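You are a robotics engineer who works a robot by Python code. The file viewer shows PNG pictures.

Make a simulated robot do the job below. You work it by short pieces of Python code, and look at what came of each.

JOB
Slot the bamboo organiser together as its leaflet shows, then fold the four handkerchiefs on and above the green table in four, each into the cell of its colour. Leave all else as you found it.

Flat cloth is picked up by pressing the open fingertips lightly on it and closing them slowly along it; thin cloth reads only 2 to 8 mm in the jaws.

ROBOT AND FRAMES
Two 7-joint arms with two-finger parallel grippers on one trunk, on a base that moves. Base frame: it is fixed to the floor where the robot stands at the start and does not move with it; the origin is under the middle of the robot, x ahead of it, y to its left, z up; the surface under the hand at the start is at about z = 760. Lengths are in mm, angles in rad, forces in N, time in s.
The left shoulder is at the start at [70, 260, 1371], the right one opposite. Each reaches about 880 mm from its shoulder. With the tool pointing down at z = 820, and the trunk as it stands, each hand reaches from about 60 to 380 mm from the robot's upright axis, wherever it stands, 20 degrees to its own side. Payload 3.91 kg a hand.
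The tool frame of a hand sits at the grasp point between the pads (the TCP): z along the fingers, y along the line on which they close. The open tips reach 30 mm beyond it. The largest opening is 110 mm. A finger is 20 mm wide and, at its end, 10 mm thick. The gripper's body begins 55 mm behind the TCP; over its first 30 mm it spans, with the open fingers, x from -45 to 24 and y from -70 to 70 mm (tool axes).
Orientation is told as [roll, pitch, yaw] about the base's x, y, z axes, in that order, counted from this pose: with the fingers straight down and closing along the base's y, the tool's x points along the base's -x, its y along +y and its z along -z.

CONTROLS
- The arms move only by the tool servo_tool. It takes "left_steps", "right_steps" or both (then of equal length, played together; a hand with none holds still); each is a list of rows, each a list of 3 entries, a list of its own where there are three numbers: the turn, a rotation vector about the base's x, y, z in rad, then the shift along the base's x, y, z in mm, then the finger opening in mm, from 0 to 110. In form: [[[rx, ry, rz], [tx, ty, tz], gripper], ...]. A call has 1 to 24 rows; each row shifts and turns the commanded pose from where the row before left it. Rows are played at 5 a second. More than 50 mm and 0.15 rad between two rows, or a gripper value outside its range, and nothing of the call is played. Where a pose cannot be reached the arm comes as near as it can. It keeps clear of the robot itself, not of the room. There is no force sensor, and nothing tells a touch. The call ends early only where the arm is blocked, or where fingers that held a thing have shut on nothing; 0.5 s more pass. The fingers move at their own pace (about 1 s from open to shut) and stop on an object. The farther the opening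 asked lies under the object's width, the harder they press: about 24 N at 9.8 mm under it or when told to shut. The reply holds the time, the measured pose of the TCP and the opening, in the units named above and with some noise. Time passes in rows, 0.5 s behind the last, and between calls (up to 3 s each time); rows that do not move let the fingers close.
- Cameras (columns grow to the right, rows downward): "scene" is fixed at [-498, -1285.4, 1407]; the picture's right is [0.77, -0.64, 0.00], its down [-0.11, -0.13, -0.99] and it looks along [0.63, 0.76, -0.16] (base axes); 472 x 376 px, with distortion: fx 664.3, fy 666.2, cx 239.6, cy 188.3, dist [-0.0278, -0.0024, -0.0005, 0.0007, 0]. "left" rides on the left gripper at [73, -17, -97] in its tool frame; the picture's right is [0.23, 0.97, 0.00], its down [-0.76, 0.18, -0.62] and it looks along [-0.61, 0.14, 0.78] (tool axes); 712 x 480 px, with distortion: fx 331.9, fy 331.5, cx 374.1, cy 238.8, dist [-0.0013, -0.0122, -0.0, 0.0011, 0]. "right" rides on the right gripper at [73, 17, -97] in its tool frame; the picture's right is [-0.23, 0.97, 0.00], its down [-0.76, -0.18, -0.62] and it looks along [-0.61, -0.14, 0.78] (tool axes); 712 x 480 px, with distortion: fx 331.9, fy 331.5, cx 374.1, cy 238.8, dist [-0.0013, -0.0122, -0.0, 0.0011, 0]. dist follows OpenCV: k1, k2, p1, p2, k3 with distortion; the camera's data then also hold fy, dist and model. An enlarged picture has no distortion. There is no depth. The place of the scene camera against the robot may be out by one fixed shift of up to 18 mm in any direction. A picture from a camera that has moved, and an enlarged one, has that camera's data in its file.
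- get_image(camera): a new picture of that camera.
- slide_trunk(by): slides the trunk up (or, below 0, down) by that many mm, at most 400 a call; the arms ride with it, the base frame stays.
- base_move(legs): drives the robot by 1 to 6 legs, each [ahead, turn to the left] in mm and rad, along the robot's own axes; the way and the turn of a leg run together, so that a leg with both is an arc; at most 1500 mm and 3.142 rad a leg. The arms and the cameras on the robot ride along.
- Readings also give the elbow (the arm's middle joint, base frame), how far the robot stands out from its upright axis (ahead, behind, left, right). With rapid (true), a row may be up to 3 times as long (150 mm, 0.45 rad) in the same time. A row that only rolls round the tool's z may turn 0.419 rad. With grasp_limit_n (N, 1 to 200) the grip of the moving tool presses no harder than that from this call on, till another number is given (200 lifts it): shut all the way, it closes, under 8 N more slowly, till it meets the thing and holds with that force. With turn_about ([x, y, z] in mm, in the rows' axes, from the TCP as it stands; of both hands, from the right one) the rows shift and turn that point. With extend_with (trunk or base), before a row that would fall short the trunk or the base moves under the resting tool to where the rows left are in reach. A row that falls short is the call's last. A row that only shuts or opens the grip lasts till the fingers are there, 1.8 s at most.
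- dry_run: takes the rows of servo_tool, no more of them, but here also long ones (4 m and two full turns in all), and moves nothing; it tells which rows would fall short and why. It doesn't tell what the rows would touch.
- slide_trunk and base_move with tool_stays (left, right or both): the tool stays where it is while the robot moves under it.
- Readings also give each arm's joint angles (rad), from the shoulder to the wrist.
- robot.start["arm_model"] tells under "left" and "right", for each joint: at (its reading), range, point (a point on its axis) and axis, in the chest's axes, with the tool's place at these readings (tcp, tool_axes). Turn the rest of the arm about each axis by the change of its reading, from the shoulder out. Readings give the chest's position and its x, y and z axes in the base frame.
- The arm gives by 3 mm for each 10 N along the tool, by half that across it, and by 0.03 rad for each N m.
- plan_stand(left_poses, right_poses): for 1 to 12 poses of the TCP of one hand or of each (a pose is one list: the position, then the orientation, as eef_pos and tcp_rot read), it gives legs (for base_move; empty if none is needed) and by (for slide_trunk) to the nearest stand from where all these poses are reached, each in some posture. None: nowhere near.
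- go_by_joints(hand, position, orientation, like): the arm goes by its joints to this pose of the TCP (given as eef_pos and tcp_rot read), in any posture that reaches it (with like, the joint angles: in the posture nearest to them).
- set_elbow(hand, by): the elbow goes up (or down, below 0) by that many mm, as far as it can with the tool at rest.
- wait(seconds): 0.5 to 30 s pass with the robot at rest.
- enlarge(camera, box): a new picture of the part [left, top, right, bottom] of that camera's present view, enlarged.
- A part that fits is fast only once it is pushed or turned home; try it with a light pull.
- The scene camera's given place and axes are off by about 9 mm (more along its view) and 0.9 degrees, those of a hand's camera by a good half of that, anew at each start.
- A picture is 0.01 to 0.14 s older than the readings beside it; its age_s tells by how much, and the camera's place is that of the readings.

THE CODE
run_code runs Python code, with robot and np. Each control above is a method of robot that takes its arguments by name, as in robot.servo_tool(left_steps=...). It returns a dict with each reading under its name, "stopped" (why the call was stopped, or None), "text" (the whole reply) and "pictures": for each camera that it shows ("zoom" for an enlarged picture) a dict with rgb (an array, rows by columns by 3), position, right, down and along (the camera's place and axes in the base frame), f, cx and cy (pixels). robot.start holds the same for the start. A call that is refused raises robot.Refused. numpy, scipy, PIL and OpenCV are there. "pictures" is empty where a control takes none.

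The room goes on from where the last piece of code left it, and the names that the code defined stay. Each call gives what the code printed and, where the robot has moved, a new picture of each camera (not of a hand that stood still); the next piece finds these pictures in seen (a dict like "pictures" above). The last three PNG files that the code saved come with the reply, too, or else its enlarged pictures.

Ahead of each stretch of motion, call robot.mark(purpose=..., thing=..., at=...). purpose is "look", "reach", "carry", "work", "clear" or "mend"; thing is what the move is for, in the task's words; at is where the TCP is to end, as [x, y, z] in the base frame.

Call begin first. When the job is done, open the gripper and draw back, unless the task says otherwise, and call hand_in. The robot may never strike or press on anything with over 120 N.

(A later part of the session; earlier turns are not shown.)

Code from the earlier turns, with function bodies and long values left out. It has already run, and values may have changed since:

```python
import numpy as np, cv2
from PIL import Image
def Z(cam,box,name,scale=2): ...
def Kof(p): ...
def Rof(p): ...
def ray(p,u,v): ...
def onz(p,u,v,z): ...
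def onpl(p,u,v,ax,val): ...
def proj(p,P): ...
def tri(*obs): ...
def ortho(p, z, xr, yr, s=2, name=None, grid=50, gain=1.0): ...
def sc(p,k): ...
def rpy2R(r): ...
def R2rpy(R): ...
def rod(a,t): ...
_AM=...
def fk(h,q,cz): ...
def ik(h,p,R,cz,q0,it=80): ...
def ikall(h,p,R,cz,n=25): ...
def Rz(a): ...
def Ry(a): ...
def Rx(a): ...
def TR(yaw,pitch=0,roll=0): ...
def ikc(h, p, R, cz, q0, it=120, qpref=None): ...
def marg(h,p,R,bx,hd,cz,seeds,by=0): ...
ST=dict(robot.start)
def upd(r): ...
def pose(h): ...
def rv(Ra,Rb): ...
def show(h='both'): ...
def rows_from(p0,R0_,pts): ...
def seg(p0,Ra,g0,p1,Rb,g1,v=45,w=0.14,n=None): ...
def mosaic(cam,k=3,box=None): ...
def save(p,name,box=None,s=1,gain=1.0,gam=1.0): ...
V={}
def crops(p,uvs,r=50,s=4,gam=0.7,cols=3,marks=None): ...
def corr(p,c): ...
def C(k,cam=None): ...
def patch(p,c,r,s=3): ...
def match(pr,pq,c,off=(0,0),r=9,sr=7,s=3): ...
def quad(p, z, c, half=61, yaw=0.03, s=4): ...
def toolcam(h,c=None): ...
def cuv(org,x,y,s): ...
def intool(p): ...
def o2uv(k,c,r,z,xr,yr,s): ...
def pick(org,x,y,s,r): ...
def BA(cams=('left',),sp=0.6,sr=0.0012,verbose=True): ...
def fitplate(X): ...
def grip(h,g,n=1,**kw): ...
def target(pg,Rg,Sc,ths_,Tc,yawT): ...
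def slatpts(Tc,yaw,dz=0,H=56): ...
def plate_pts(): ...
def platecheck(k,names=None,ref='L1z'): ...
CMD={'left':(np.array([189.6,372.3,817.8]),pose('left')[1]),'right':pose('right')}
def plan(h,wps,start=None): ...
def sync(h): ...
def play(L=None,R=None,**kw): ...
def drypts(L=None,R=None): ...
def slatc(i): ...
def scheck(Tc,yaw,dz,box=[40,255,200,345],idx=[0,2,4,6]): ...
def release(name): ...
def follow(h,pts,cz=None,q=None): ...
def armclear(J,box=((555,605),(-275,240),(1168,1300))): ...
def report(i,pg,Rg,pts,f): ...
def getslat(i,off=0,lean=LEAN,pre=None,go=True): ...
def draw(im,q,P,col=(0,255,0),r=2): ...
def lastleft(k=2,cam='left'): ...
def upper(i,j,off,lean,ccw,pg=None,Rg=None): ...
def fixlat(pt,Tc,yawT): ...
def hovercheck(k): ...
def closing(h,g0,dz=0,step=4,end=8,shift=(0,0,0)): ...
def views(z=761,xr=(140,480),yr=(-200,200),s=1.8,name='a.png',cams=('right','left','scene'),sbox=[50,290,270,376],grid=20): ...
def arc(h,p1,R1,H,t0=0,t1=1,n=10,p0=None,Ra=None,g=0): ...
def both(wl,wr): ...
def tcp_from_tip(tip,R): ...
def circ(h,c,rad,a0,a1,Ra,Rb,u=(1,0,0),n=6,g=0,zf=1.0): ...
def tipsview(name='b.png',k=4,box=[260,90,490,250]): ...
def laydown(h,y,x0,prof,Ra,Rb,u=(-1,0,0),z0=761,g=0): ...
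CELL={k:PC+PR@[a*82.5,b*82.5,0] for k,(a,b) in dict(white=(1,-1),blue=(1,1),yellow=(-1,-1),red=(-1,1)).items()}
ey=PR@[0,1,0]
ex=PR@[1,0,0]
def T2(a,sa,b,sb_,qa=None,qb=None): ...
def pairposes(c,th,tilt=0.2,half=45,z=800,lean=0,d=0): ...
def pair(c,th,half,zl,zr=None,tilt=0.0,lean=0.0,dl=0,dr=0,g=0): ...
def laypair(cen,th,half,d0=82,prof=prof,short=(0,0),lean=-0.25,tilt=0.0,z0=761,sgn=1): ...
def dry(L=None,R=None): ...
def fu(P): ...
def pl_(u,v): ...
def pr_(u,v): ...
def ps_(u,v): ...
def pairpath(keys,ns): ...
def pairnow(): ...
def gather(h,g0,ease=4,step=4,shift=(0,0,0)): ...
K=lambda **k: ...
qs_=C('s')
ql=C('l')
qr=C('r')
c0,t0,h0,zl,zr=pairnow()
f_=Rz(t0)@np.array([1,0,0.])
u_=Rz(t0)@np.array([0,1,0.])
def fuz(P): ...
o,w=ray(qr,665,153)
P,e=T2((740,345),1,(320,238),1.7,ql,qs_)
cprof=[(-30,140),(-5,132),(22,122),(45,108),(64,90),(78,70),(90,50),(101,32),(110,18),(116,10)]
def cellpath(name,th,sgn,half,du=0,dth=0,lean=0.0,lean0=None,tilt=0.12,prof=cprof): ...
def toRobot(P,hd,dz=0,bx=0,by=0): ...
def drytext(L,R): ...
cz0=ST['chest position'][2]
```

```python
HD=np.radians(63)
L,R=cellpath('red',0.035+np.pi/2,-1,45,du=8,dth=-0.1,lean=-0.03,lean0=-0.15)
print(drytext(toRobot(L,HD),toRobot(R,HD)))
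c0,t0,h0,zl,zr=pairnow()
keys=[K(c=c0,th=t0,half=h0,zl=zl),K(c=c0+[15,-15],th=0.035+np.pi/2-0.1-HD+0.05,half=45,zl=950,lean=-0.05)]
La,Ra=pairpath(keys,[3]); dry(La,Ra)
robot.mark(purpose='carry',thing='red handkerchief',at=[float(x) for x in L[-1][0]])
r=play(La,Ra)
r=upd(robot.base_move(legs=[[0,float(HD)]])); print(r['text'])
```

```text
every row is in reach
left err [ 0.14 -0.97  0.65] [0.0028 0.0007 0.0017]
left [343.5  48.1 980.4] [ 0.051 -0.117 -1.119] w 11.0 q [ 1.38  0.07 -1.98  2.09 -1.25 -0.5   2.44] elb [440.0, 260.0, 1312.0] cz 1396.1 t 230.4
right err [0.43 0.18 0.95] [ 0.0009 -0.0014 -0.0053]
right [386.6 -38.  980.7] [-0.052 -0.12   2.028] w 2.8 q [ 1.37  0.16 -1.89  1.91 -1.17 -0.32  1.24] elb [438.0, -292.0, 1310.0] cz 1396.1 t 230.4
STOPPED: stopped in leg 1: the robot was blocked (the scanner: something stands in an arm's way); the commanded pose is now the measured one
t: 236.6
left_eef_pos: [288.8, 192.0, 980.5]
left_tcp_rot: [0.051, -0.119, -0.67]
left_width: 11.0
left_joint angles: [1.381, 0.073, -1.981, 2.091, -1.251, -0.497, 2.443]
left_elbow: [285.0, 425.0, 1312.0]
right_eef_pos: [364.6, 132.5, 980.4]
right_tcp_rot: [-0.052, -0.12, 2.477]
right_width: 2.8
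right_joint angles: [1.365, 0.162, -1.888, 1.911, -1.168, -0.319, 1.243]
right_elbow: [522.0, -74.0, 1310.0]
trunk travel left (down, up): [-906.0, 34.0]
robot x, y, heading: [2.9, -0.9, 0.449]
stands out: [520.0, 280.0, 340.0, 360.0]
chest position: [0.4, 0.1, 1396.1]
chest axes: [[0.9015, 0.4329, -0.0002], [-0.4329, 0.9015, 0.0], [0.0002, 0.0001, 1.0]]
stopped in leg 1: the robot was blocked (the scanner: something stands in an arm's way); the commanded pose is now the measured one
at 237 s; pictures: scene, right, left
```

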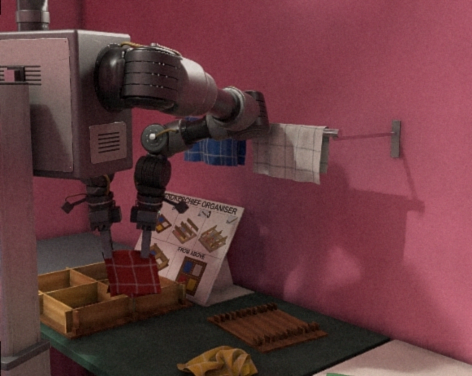

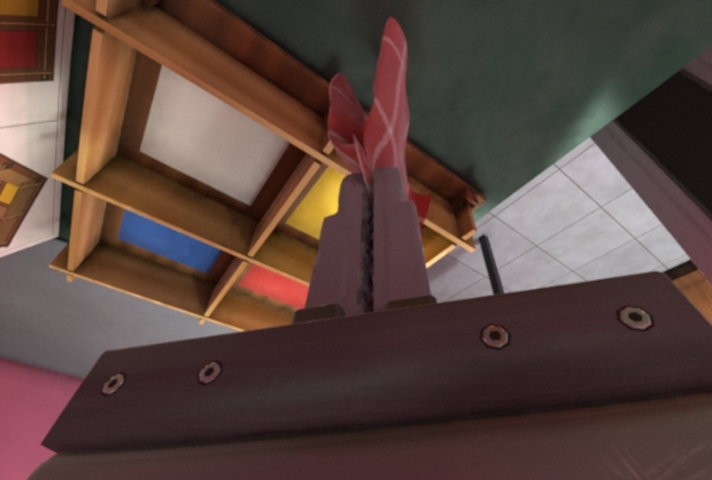

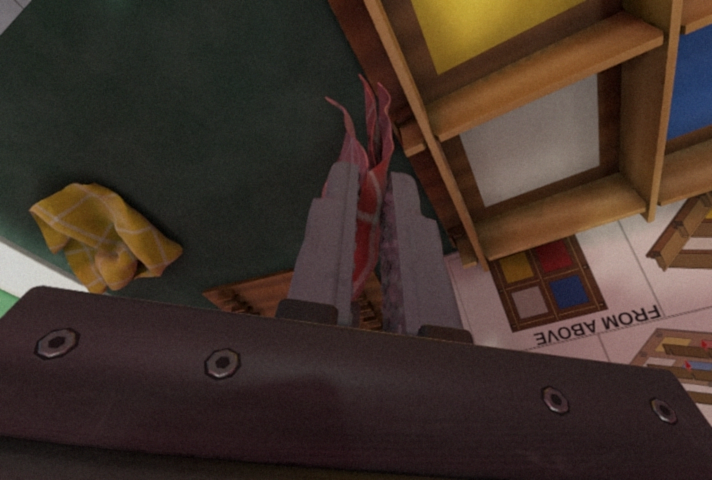

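```python
sync('left');sync('right')
save(mosaic('scene',5,[170,70,350,200]),'a.png',gam=0.7,s=1.4)
def swivel(h,p,R,cz,q0,n=30,step=0.06):
    out=[]
    for sg in (1,-1):
        q=np.array(q0,float); Np=None
        for i in range(n):
            pp,RR,pts,axs=fk(h,q,cz); J=np.r_[np.cross(axs,pp-pts).T/200,axs.T]; N=np.linalg.svd(J)[2][-1]
            if Np is None: N=N*sg
            elif N@Np<0: N=-N
            Np=N; q,ok=ik(h,p,R,cz,q+step*N,20)
            rg=_AM[h]['rg']
            if not ok or np.minimum(q-rg[:,0],rg[:,1]-q).min()<0.005: break
            out.append((sg*(i+1),q.copy(),fk(h,q,cz)[2][3]))
    return sorted(out,key=lambda a:a[0])
hd=ST['robot x, y, heading'][2]; hd=np.arctan2(ST['chest axes'][0][1],ST['chest axes'][0][0]); print(hd)
p,Rm=CMD['right']; q0=np.array(ST['right_joint angles'])
for s,q,e in swivel('right',Rz(-hd)@p,Rz(-hd)@Rm,1396,q0)[::3]: print(s,np.round(q,2),np.round(e),round(np.hypot(*e[:2])))
for hh in (26,40,50,63):
    o=follow('right',toRobot([R[0],R[4],R[-1]],np.radians(hh)),cz=1396); print(hh,[(np.round(Rz(np.radians(hh))@x[2][3]),x[1]) for x in o])
```

```text
0.44768224081708646
-19 [ 1.77 -0.15 -2.54  1.96 -0.44 -0.17  1.45] [ 439. -187. 1443.] 477
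-16 [ 1.72 -0.08 -2.44  1.95 -0.56 -0.19  1.42] [ 445. -209. 1427.] 492
-13 [ 1.66 -0.02 -2.35  1.95 -0.68 -0.2   1.38] [ 448. -230. 1408.] 504
-10 [ 1.6   0.03 -2.24  1.94 -0.79 -0.23  1.35] [ 449. -249. 1387.] 514
-7 [ 1.53  0.08 -2.14  1.93 -0.91 -0.25  1.31] [ 448. -265. 1365.] 521
-4 [ 1.46  0.12 -2.03  1.92 -1.02 -0.28  1.28] [ 445. -279. 1342.] 525
-1 [ 1.39  0.15 -1.92  1.91 -1.13 -0.31  1.25] [ 440. -289. 1318.] 527
3 [ 1.29  0.18 -1.78  1.9  -1.28 -0.35  1.21] [ 431. -299. 1285.] 525
6 [ 1.21  0.2  -1.67  1.89 -1.38 -0.39  1.19] [ 422. -303. 1261.] 520
26 [(array([ 395.,   89., 1291.]), True), (array([ 351.,   58., 1183.]), False), (array([ 336.,   45., 1157.]), False)]
40 [(array([ 462.,  119., 1290.]), True), (array([ 316.,  139., 1175.]), False), (array([ 303.,  115., 1141.]), False)]
50 [(array([ 498.,  148., 1290.]), True), (array([ 395.,  208., 1262.]), True), (array([ 292.,  197., 1184.]), False)]
63 [(array([ 532.,  192., 1292.]), True), (array([ 459.,  242., 1266.]), True), (array([ 295.,  266., 1197.]), True)]
at 237 s; pictures: a.png
```

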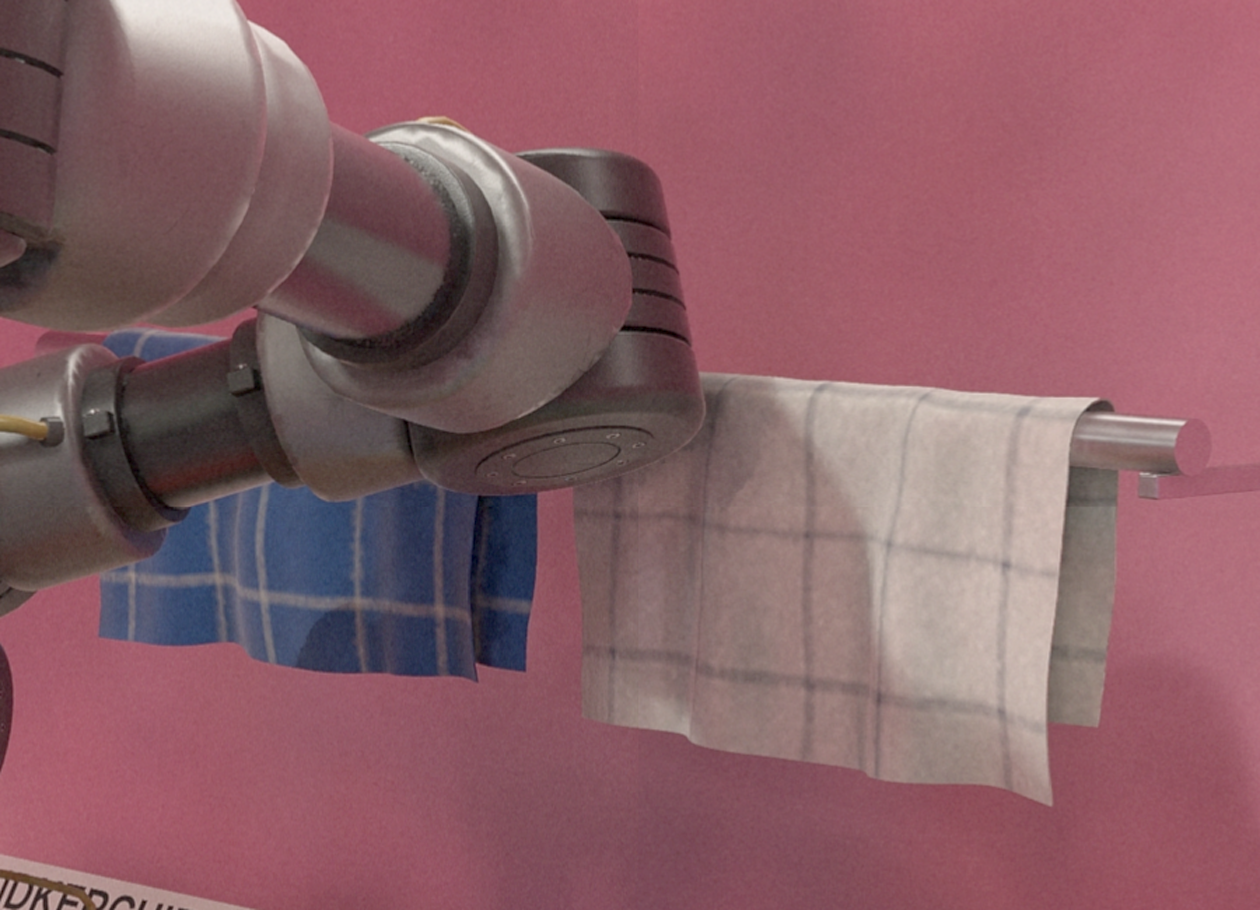

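```python
sw=swivel('right',Rz(-hd)@p,Rz(-hd)@Rm,1396,q0)
qup=[q for s,q,e in sw if s==-16][0]
def railclear(J):
    P=np.vstack([np.linspace(J[i],J[i+1],10) for i in (2,3,4,5)]); b=np.array(((556,605),(-310,290),(1165,1289)))
    return np.linalg.norm(np.maximum(0,np.maximum(b[:,0]-P,P-b[:,1])),axis=1).min()
for HDd in (58,63):
    H=np.radians(HDd); st=(Rz(H-hd)@p,Rz(H-hd)@Rm,0)
    app=plan('right',[dict(p=R[0][0],R=R[0][1],n=3)],start=st)
    o=follow('right',toRobot([st]+app+R,H),cz=1396,q=qup)
    print(HDd)
    for x in o: print(np.round(x[0],2),x[1],np.round(Rz(H)@x[2][3]),round(railclear(x[2]@Rz(H).T)))
```

```text
58
[ 1.72 -0.08 -2.44  1.95 -0.56 -0.19  1.42] True [ 413.  266. 1427.] 198
[ 1.69 -0.03 -2.48  1.9  -0.52 -0.2   1.31] True [ 430.  259. 1417.] 177
[ 1.67  0.01 -2.52  1.85 -0.47 -0.2   1.21] True [ 446.  251. 1407.] 156
[ 1.64  0.05 -2.55  1.78 -0.42 -0.19  1.11] True [ 460.  243. 1396.] 136
[ 1.64  0.05 -2.55  1.78 -0.42 -0.19  1.11] True [ 460.  243. 1396.] 136
[ 1.62  0.01 -2.54  1.67 -0.43 -0.11  1.1 ] True [ 448.  250. 1387.] 142
[ 1.58 -0.03 -2.54  1.53 -0.44 -0.01  1.08] True [ 433.  258. 1375.] 148
[ 1.54 -0.08 -2.55  1.39 -0.44  0.08  1.06] True [ 417.  264. 1357.] 155
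[ 1.48 -0.12 -2.56  1.23 -0.45  0.17  1.03] True [ 400.  268. 1335.] 162
[ 1.4  -0.16 -2.57  1.07 -0.46  0.25  0.99] True [ 384.  268. 1308.] 173
[ 1.32 -0.2  -2.57  0.89 -0.5   0.33  0.92] True [ 365.  266. 1279.] 191
[ 1.21 -0.25 -2.57  0.65 -0.55  0.44  0.83] True [ 338.  260. 1245.] 218
[ 1.04 -0.35 -2.57  0.23 -0.67  0.61  0.64] False [ 286.  244. 1198.] 266
[ 1.04 -0.35 -2.57  0.23 -0.65  0.64  0.67] False [ 286.  244. 1198.] 266
63
[ 1.72 -0.08 -2.44  1.95 -0.56 -0.19  1.42] True [ 388.  301. 1427.] 217
[ 1.69 -0.01 -2.49  1.93 -0.51 -0.22  1.33] True [ 416.  291. 1418.] 189
[ 1.67  0.07 -2.54  1.91 -0.46 -0.25  1.23] True [ 443.  279. 1408.] 160
[ 1.64  0.15 -2.57  1.86 -0.42 -0.26  1.13] True [ 470.  263. 1396.] 129
[ 1.64  0.15 -2.57  1.86 -0.42 -0.26  1.13] True [ 470.  263. 1396.] 129
[ 1.62  0.11 -2.55  1.75 -0.43 -0.18  1.12] True [ 458.  270. 1389.] 135
[ 1.59  0.07 -2.55  1.62 -0.43 -0.08  1.11] True [ 445.  277. 1378.] 140
[ 1.55  0.03 -2.55  1.49 -0.44  0.01  1.08] True [ 430.  284. 1362.] 146
[ 1.49 -0.01 -2.56  1.34 -0.44  0.09  1.06] True [ 415.  288. 1342.] 151
[ 1.43 -0.05 -2.57  1.2  -0.44  0.16  1.03] True [ 400.  290. 1318.] 159
[ 1.36 -0.09 -2.57  1.05 -0.45  0.24  0.99] True [ 384.  289. 1292.] 172
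[ 1.28 -0.13 -2.57  0.87 -0.48  0.32  0.94] True [ 365.  286. 1266.] 191
[ 1.21 -0.17 -2.57  0.68 -0.52  0.42  0.87] True [ 344.  281. 1240.] 212
[ 1.12 -0.22 -2.57  0.46 -0.57  0.52  0.79] True [ 318.  273. 1215.] 238
at 237 s; pictures: none, as the robot has not moved
```

```python
robot.mark(purpose='carry',thing='red handkerchief',at=[float(x) for x in L[-1][0]])
r=upd(robot.set_elbow(hand='right',by=110)); show('right'); print(r['text'][-300:])
e=np.array(ST['right_elbow'])
if e[2]>1385 and np.hypot(*e[:2])<515:
    r=upd(robot.base_move(legs=[[0,float(HD-hd)]])); print(r['text'])
```

```text
STOPPED: stopped (right hand): the arm was blocked; the commanded pose is now the measured one
right [363.  132.6 978.8] [-0.052 -0.12   2.477] w 2.8 q [ 1.41  0.14 -1.97  1.92 -1.09 -0.3   1.26] elb [522.0, -65.0, 1325.0] cz 1396.4 t 237.5
: [-907.0, 33.0]
robot x, y, heading: [2.9, -0.9, 0.451]
stands out: [520.0, 280.0, 340.0, 360.0]
chest position: [0.3, 0.1, 1396.4]
chest axes: [[0.9014, 0.433, -0.0001], [-0.433, 0.9014, 0.0], [0.0001, 0.0, 1.0]]
stopped (right hand): the arm was blocked; the commanded pose is now the measured one
at 238 s; pictures: scene
```

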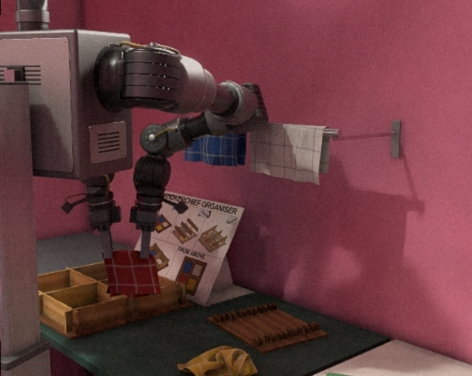

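```python
sync('right')
save(mosaic('scene',5,[170,70,350,200]),'a.png',gam=0.7,s=1.4)
p,Rm=CMD['right']; q0=np.array(ST['right_joint angles'])
for d in ([0,40,0],[-20,40,0],[-40,20,0],[-40,0,0],[-30,60,0],[0,60,20]):
    o=follow('right',toRobot([(p+np.array(d)*t,Rm,0) for t in (0,0.1,0.5,1)],hd),cz=1396,q=q0)
    print(d,[np.round(Rz(hd)@x[2][3]) for x in o])
print(CMD['left'][0],CMD['right'][0])
```

```text
[0, 40, 0] [array([ 522.,  -65., 1325.]), array([ 520.,  -62., 1325.]), array([ 515.,  -50., 1325.]), array([ 508.,  -35., 1325.])]
[-20, 40, 0] [array([ 522.,  -65., 1325.]), array([ 520.,  -61., 1325.]), array([ 513.,  -45., 1323.]), array([ 502.,  -26., 1322.])]
[-40, 20, 0] [array([ 522.,  -65., 1325.]), array([ 520.,  -62., 1324.]), array([ 513.,  -47., 1321.]), array([ 503.,  -28., 1318.])]
[-40, 0, 0] [array([ 522.,  -65., 1325.]), array([ 521.,  -63., 1324.]), array([ 516.,  -54., 1321.]), array([ 510.,  -42., 1317.])]
[-30, 60, 0] [array([ 522.,  -65., 1325.]), array([ 519.,  -59., 1324.]), array([ 508.,  -35., 1323.]), array([ 491.,   -7., 1321.])]
[0, 60, 20] [array([ 522.,  -65., 1325.]), array([ 520.,  -61., 1326.]), array([ 513.,  -43., 1333.]), array([ 503.,  -20., 1341.])]
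[288.8 192.  980.5] [363.  132.6 978.8]
at 239 s; pictures: a.png
```

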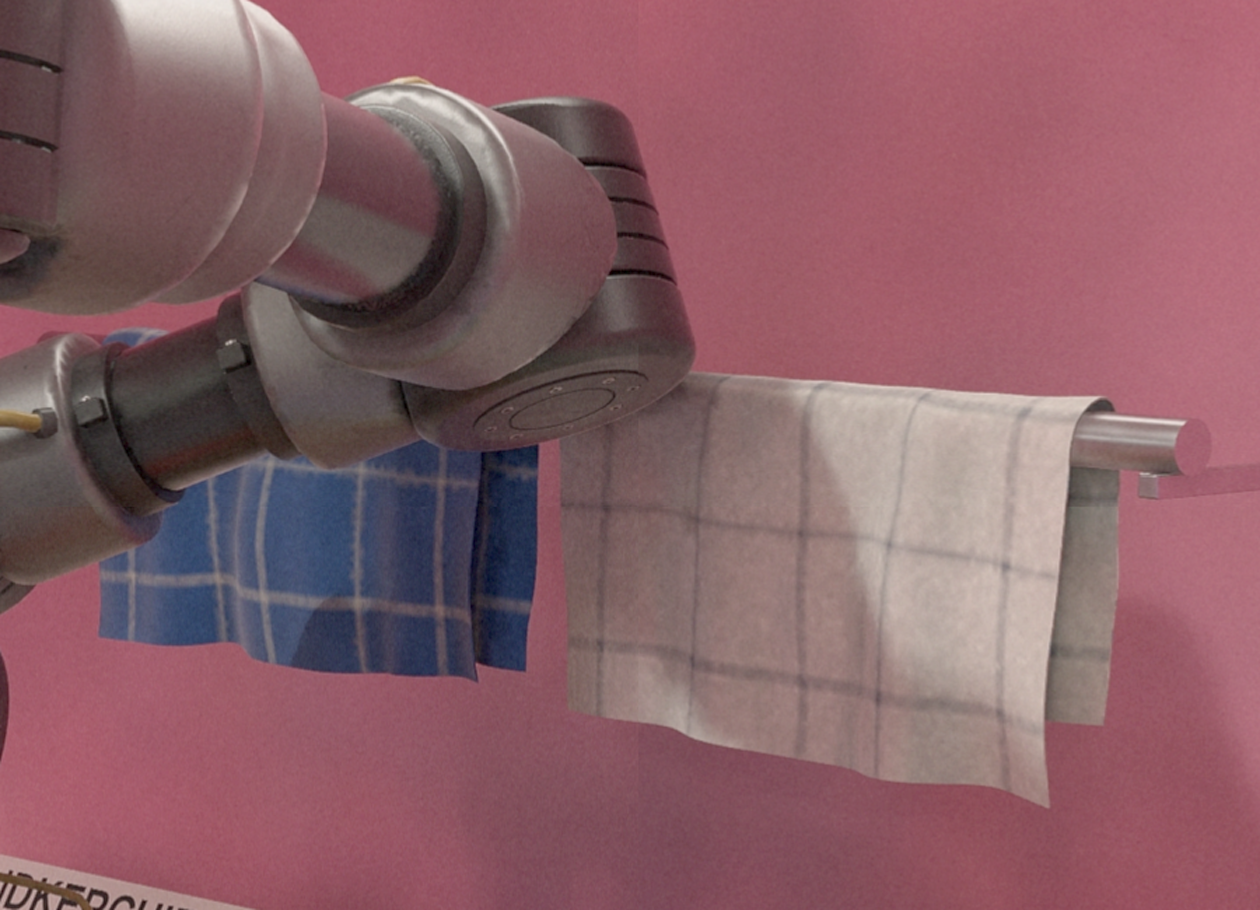

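```python
robot.mark(purpose='mend',thing='red handkerchief',at=[259,252,980])
d=np.array([-30,60,0.])
La=plan('left',[dict(p=CMD['left'][0]+d,n=3)]); Ra=plan('right',[dict(p=np.array([364.6,132.5,980.0])+d,n=3)])
dry(La,Ra); r=play(La,Ra)
if ST['right_elbow'][0]<500:
    r=upd(robot.set_elbow(hand='right',by=100)); show('right')
    e=np.array(ST['right_elbow'])
    if not r['stopped'] and e[2]>1385 and np.hypot(*e[:2])<500:
        robot.mark(purpose='carry',thing='red handkerchief',at=[float(x) for x in L[-1][0]])
        r=upd(robot.base_move(legs=[[0,float(HD-hd)]])); print(r['text'])
```

```text
left err [0.1 0.9 0.6] [0. 0. 0.]
left [258.9 252.9 981.1] [ 0.051 -0.119 -0.67 ] w 11.0 q [ 1.42  0.25 -2.08  2.22 -1.16 -0.55  2.36] elb [253.0, 483.0, 1328.0] cz 1396.7 t 240.3
right err [0.2 0.2 0.4] [0. 0. 0.]
right [334.8 192.7 980.4] [-0.052 -0.12   2.477] w 2.8 q [ 1.4  -0.03 -1.93  1.76 -1.12 -0.26  1.3 ] elb [492.0, -8.0, 1320.9] cz 1396.7 t 240.3
right [334.4 193.1 980.7] [-0.052 -0.119  2.476] w 2.8 q [ 1.7  -0.23 -2.38  1.82 -0.61 -0.1   1.5 ] elb [458.0, 49.0, 1421.0] cz 1395.5 t 241.7
t: 244.2
left_eef_pos: [54.2, 357.9, 980.5]
left_tcp_rot: [0.051, -0.117, -0.021]
left_width: 11.3
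left_joint angles: [1.426, 0.244, -2.073, 2.217, -1.157, -0.552, 2.36]
left_elbow: [-90.0, 538.0, 1327.0]
right_eef_pos: [151.4, 356.0, 981.0]
right_tcp_rot: [-0.052, -0.12, 3.126]
right_width: 2.8
right_joint angles: [1.7, -0.225, -2.375, 1.817, -0.609, -0.101, 1.497]
right_elbow: [336.0, 315.0, 1421.0]
trunk travel left (down, up): [-906.0, 34.0]
robot x, y, heading: [0.9, 1.3, 1.094]
stands out: [520.0, 280.0, 400.0, 330.0]
chest position: [1.2, 0.0, 1395.7]
chest axes: [[0.4565, 0.8897, -0.0003], [-0.8897, 0.4565, 0.0007], [0.0008, -0.0001, 1.0]]
at 244 s; pictures: scene, right, left
```

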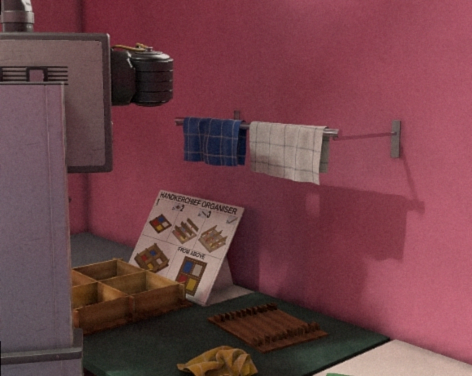

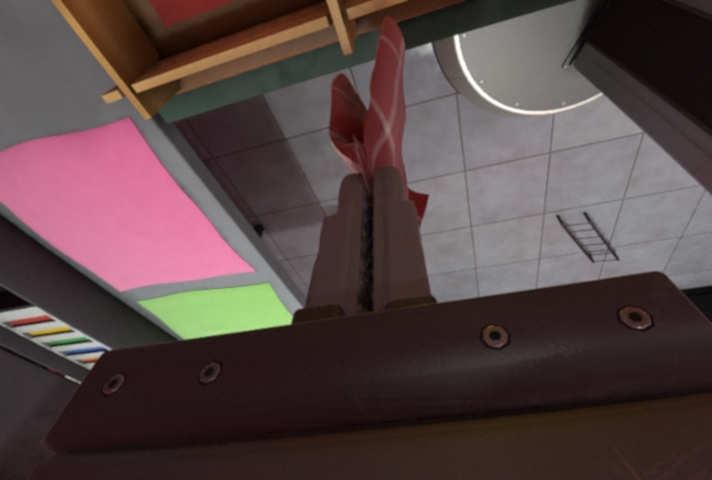

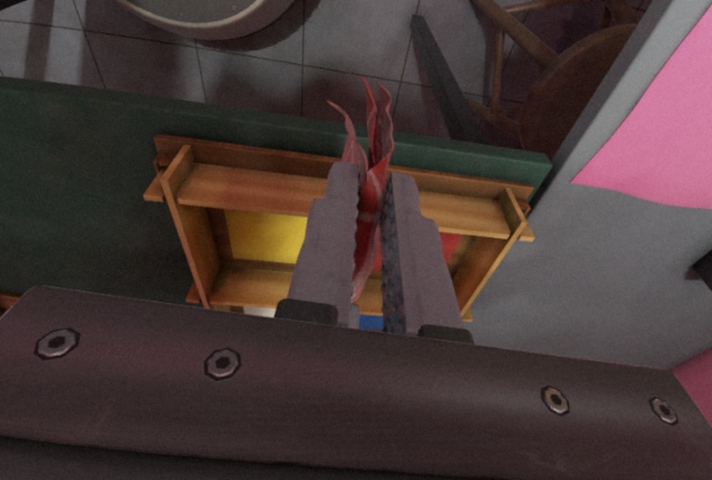

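```python
sync('left');sync('right')
def cellover(name,k=2,box=None,gam=0.6,s=1,cam=None):
    V[name]=mosaic(cam,k,box); q=C(name); im=np.clip(255*(V[name]['rgb']/255.)**gam,0,255).astype(np.uint8).copy()
    for c in CELL.values():
        for z,col in ((826,(0,255,0)),(770,(0,200,255))):
            P=[c+ex*a*79.5+ey*b*79.5+[0,0,z] for a,b in ((-1,-1),(1,-1),(1,1),(-1,1),(-1,-1))]
            draw(im,q,np.vstack([np.linspace(P[i],P[i+1],17) for i in range(4)]),col,1 if k<3 else 2)
    return cv2.resize(im,None,fx=s,fy=s,interpolation=cv2.INTER_AREA) if s!=1 else im
print(ex,ey)
Image.fromarray(cellover('l',3,[130,110,560,330],cam='left')).save('a.png'); Image.fromarray(cellover('r',3,[40,0,400,130],cam='right')).save('b.png')
```

```text
[1.   0.03 0.  ] [-0.03  1.    0.  ]
at 244 s; pictures: a.png, b.png
```

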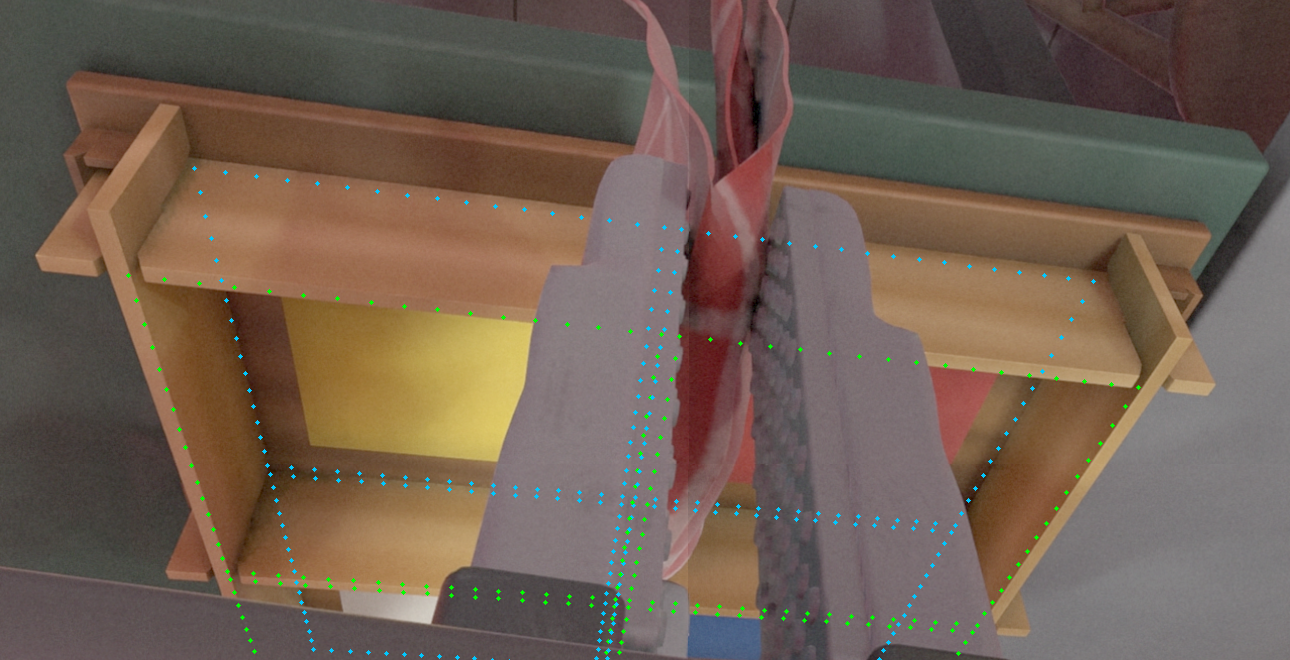

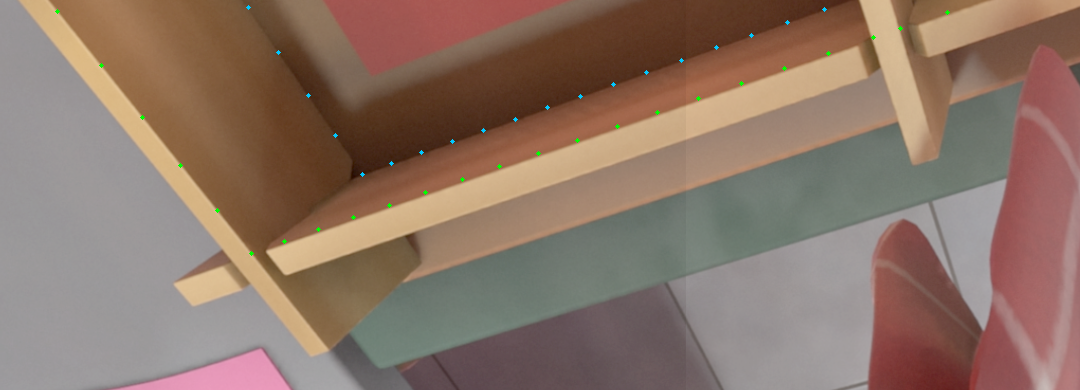

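```python
L,R=cellpath('red',0.035+np.pi/2,-1,45,du=8,dth=-0.1,lean=-0.04,lean0=-0.15)
off=np.array([-18,-8,34.])
La=plan('left',[dict(p=L[0][0]+off,R=L[0][1],n=4),dict(p=L[0][0],n=2)]); Ra=plan('right',[dict(p=R[0][0]+off,R=R[0][1],n=4),dict(p=R[0][0],n=2)])
H=np.arctan2(ST['chest axes'][0][1],ST['chest axes'][0][0])
o=follow('right',toRobot(Ra+R,H)); print([round(railclear(x[2]@Rz(H).T)) for x in o],[x[1] for x in o])
dry(La+L[1:],Ra+R[1:])
r=play(La,Ra)
Image.fromarray(cellover('l',2,[100,0,660,330],cam='left')).save('a.png'); Image.fromarray(cellover('r',2,[40,0,640,330],cam='right')).save('b.png')
```

```text
[232, 208, 183, 157, 143, 129, 129, 135, 140, 145, 150, 159, 171, 189, 210, 233] [True, True, True, True, True, True, True, True, True, True, True, True, True, True, True, True]
left err [ 0.05 -0.17 -0.45] [-0.0011 -0.0003 -0.0031]
left [216.1 347.2 939. ] [ 0.15  -0.119 -0.086] w 11.3 q [ 1.36 -0.14 -2.05  1.65 -1.13 -0.44  2.18] elb [35.0, 465.0, 1302.0] cz 1394.8 t 246.0
right err [-0.43 -0.06  0.05] [-0.0009  0.0024 -0.0015]
right [312.6 341.  939.5] [-0.15  -0.121  3.093] w 2.8 q [ 1.46  0.34 -2.18  1.84 -0.77 -0.33  0.99] elb [518.0, 219.0, 1336.0] cz 1394.8 t 246.0
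at 248 s; pictures: scene, right, left, a.png, b.png
```

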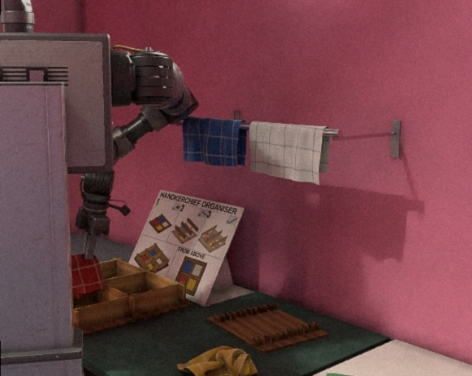

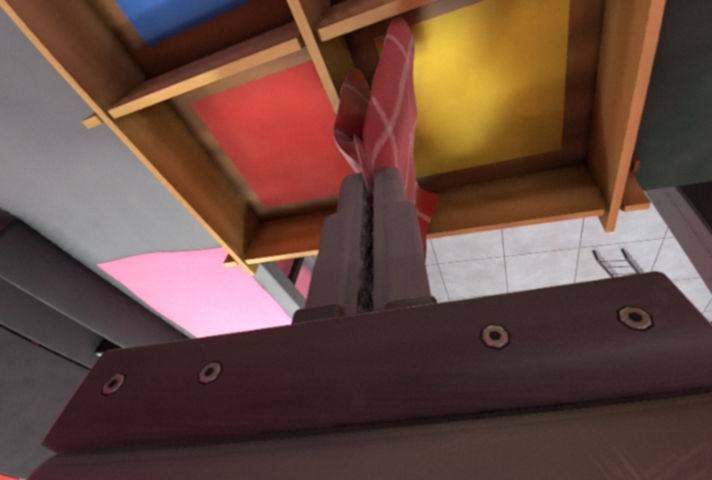

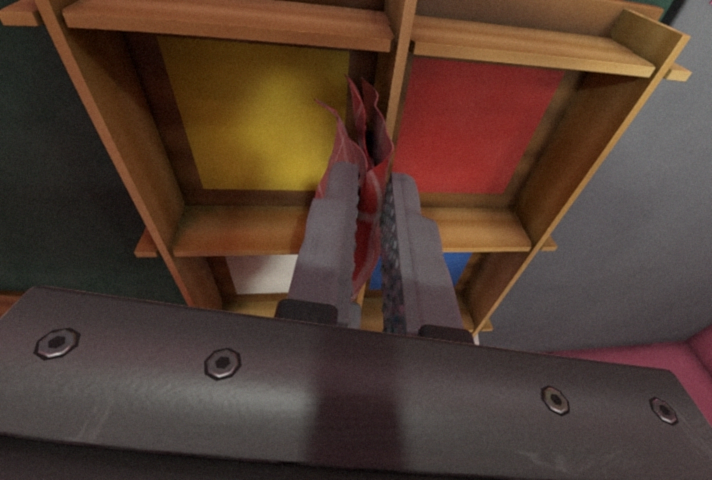

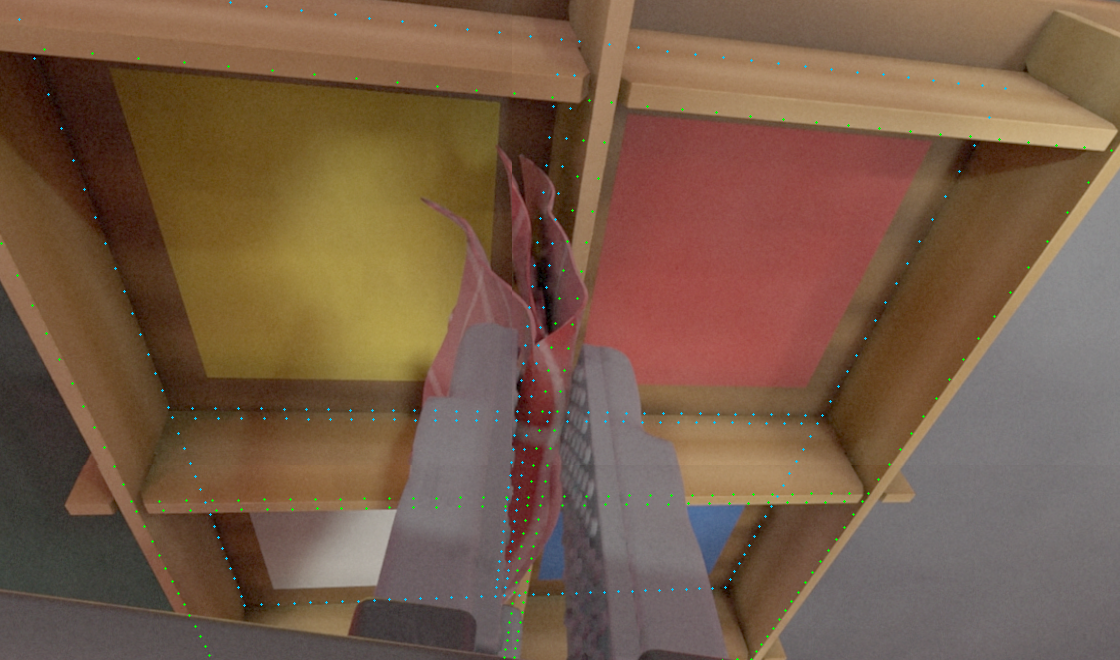

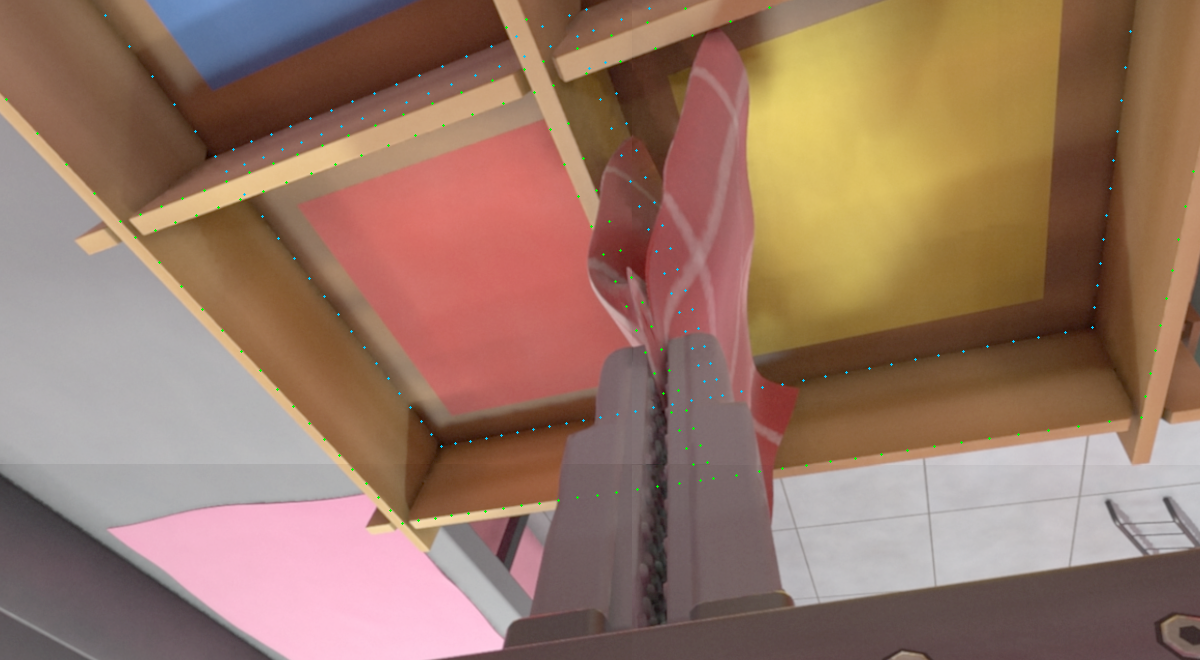

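```python
p,Rm=CMD['right']; q0=np.array(ST['right_joint angles'])
for s,q,e in swivel('right',Rz(-H)@p,Rz(-H)@Rm,1395,q0)[::3]: print(s,np.round(q,2),np.round(Rz(H)@e))
r=upd(robot.set_elbow(hand='right',by=60)); show('right')
assert not r['stopped']
dry(L[1:],R[1:])
r=play(L[1:6],R[1:6])
Image.fromarray(cellover('l',2,[100,0,660,330],cam='left')).save('a.png'); Image.fromarray(cellover('r',2,[100,0,700,330],cam='right')).save('b.png')
```

```text
-22 [ 0.92  0.44 -1.28  1.76 -1.45 -0.6   0.72] [ 513.  139. 1186.]
-19 [ 0.99  0.45 -1.4   1.78 -1.36 -0.55  0.75] [ 521.  147. 1205.]
-16 [ 1.07  0.45 -1.53  1.79 -1.27 -0.51  0.78] [ 528.  156. 1226.]
-13 [ 1.14  0.45 -1.66  1.8  -1.18 -0.47  0.81] [ 532.  167. 1246.]
-10 [ 1.22  0.44 -1.78  1.81 -1.09 -0.43  0.85] [ 533.  178. 1267.]
-7 [ 1.29  0.42 -1.9   1.82 -1.   -0.4   0.89] [ 532.  189. 1288.]
-4 [ 1.37  0.39 -2.03  1.83 -0.9  -0.37  0.93] [ 528.  201. 1309.]
-1 [ 1.44  0.35 -2.15  1.84 -0.8  -0.34  0.97] [ 521.  214. 1329.]
3 [ 1.52  0.29 -2.3   1.85 -0.67 -0.31  1.02] [ 507.  232. 1355.]
6 [ 1.57  0.23 -2.41  1.86 -0.57 -0.29  1.07] [ 493.  245. 1374.]
9 [ 1.62  0.17 -2.53  1.86 -0.46 -0.27  1.11] [ 477.  258. 1390.]
right [313.1 341.2 939.4] [-0.15  -0.121  3.091] w 2.8 q [ 1.64  0.15 -2.56  1.86 -0.43 -0.26  1.13] elb [471.0, 262.0, 1395.0] cz 1394.8 t 249.2
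left err [-0.19 -0.01 -0.57] [ 0.0044 -0.0008 -0.0038]
left [212.2 457.1 869.1] [ 0.094 -0.12  -0.08 ] w 11.3 q [ 1.28 -0.02 -2.14  1.26 -0.85 -0.23  1.71] elb [-5.0, 482.0, 1270.0] cz 1395.8 t 251.5
right err [-0.27  0.8  -0.37] [ 0.0016  0.0024 -0.0005]
right [309.1 451.6 869.3] [-0.091 -0.122  3.087] w 2.8 q [ 1.29  0.08 -2.14  1.14 -0.78  0.01  0.72] elb [431.0, 262.0, 1274.0] cz 1395.8 t 251.5
at 252 s; pictures: scene, right, left, a.png, b.png
```

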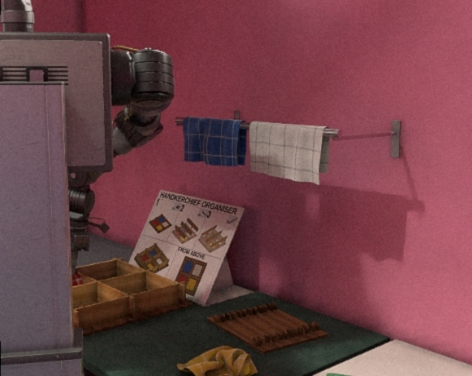

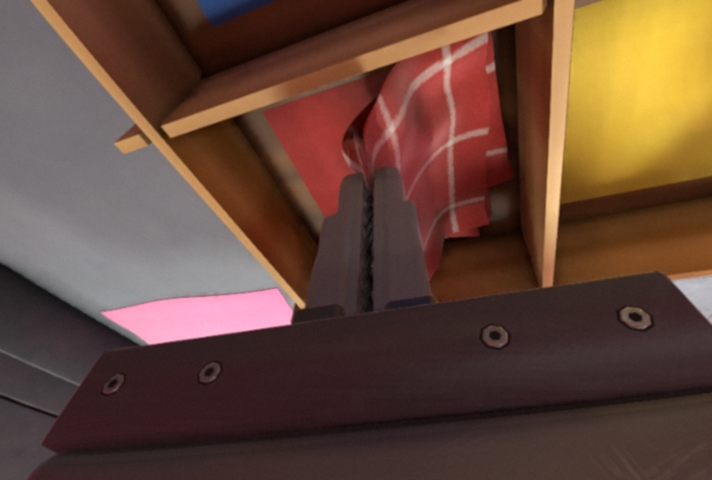

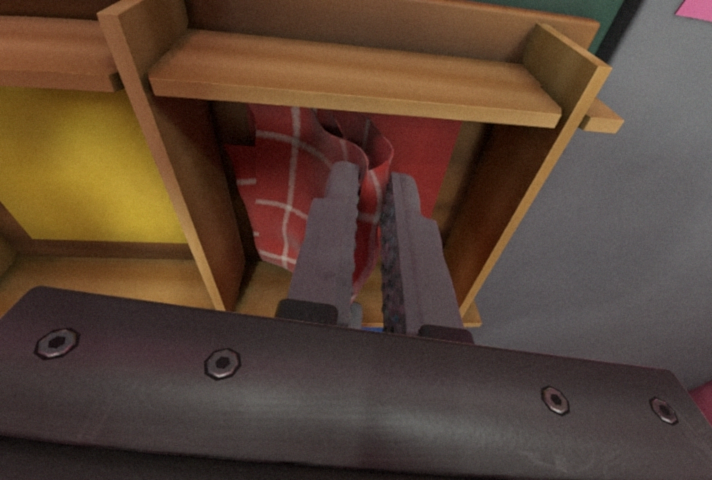

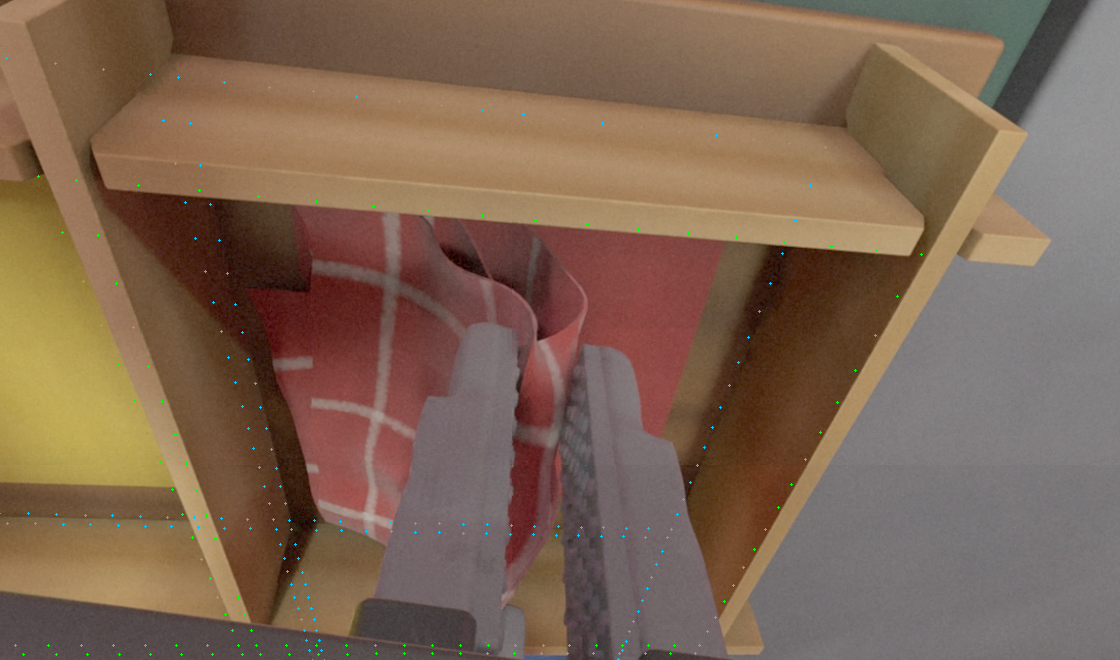

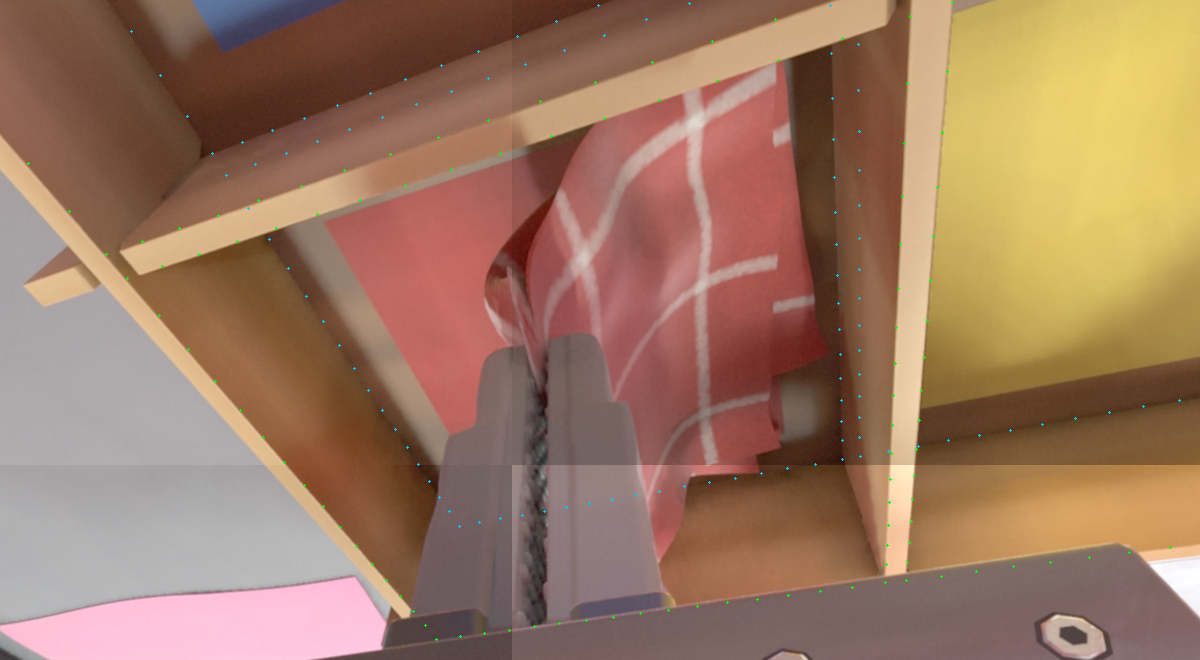

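```python
dry(L[6:],R[6:])
r=play(L[6:],R[6:])
V['l']=mosaic('left',3,[100,60,560,340]); V['r']=mosaic('right',3,[250,0,700,340])
save(V['l'],'a.png',gam=0.55); save(V['r'],'b.png',gam=0.7)
```

```text
left err [-0.56 -0.34 -0.16] [ 0.0035 -0.0023  0.0023]
left [210.6 496.2 809.6] [ 0.044 -0.122 -0.068] w 11.3 q [ 1.13 -0.07 -2.14  0.86 -0.77 -0.05  1.45] elb [-2.0, 454.0, 1221.0] cz 1396.1 t 252.8
right err [-1.13 -0.03  0.14] [-0.0003  0.0001 -0.0004]
right [307.  490.2 809.9] [-0.04  -0.12   3.081] w 2.8 q [ 1.06 -0.25 -2.41  0.31 -0.72  0.49  0.57] elb [301.0, 267.0, 1201.0] cz 1396.1 t 252.8
at 253 s; pictures: scene, right, left, a.png, b.png
```

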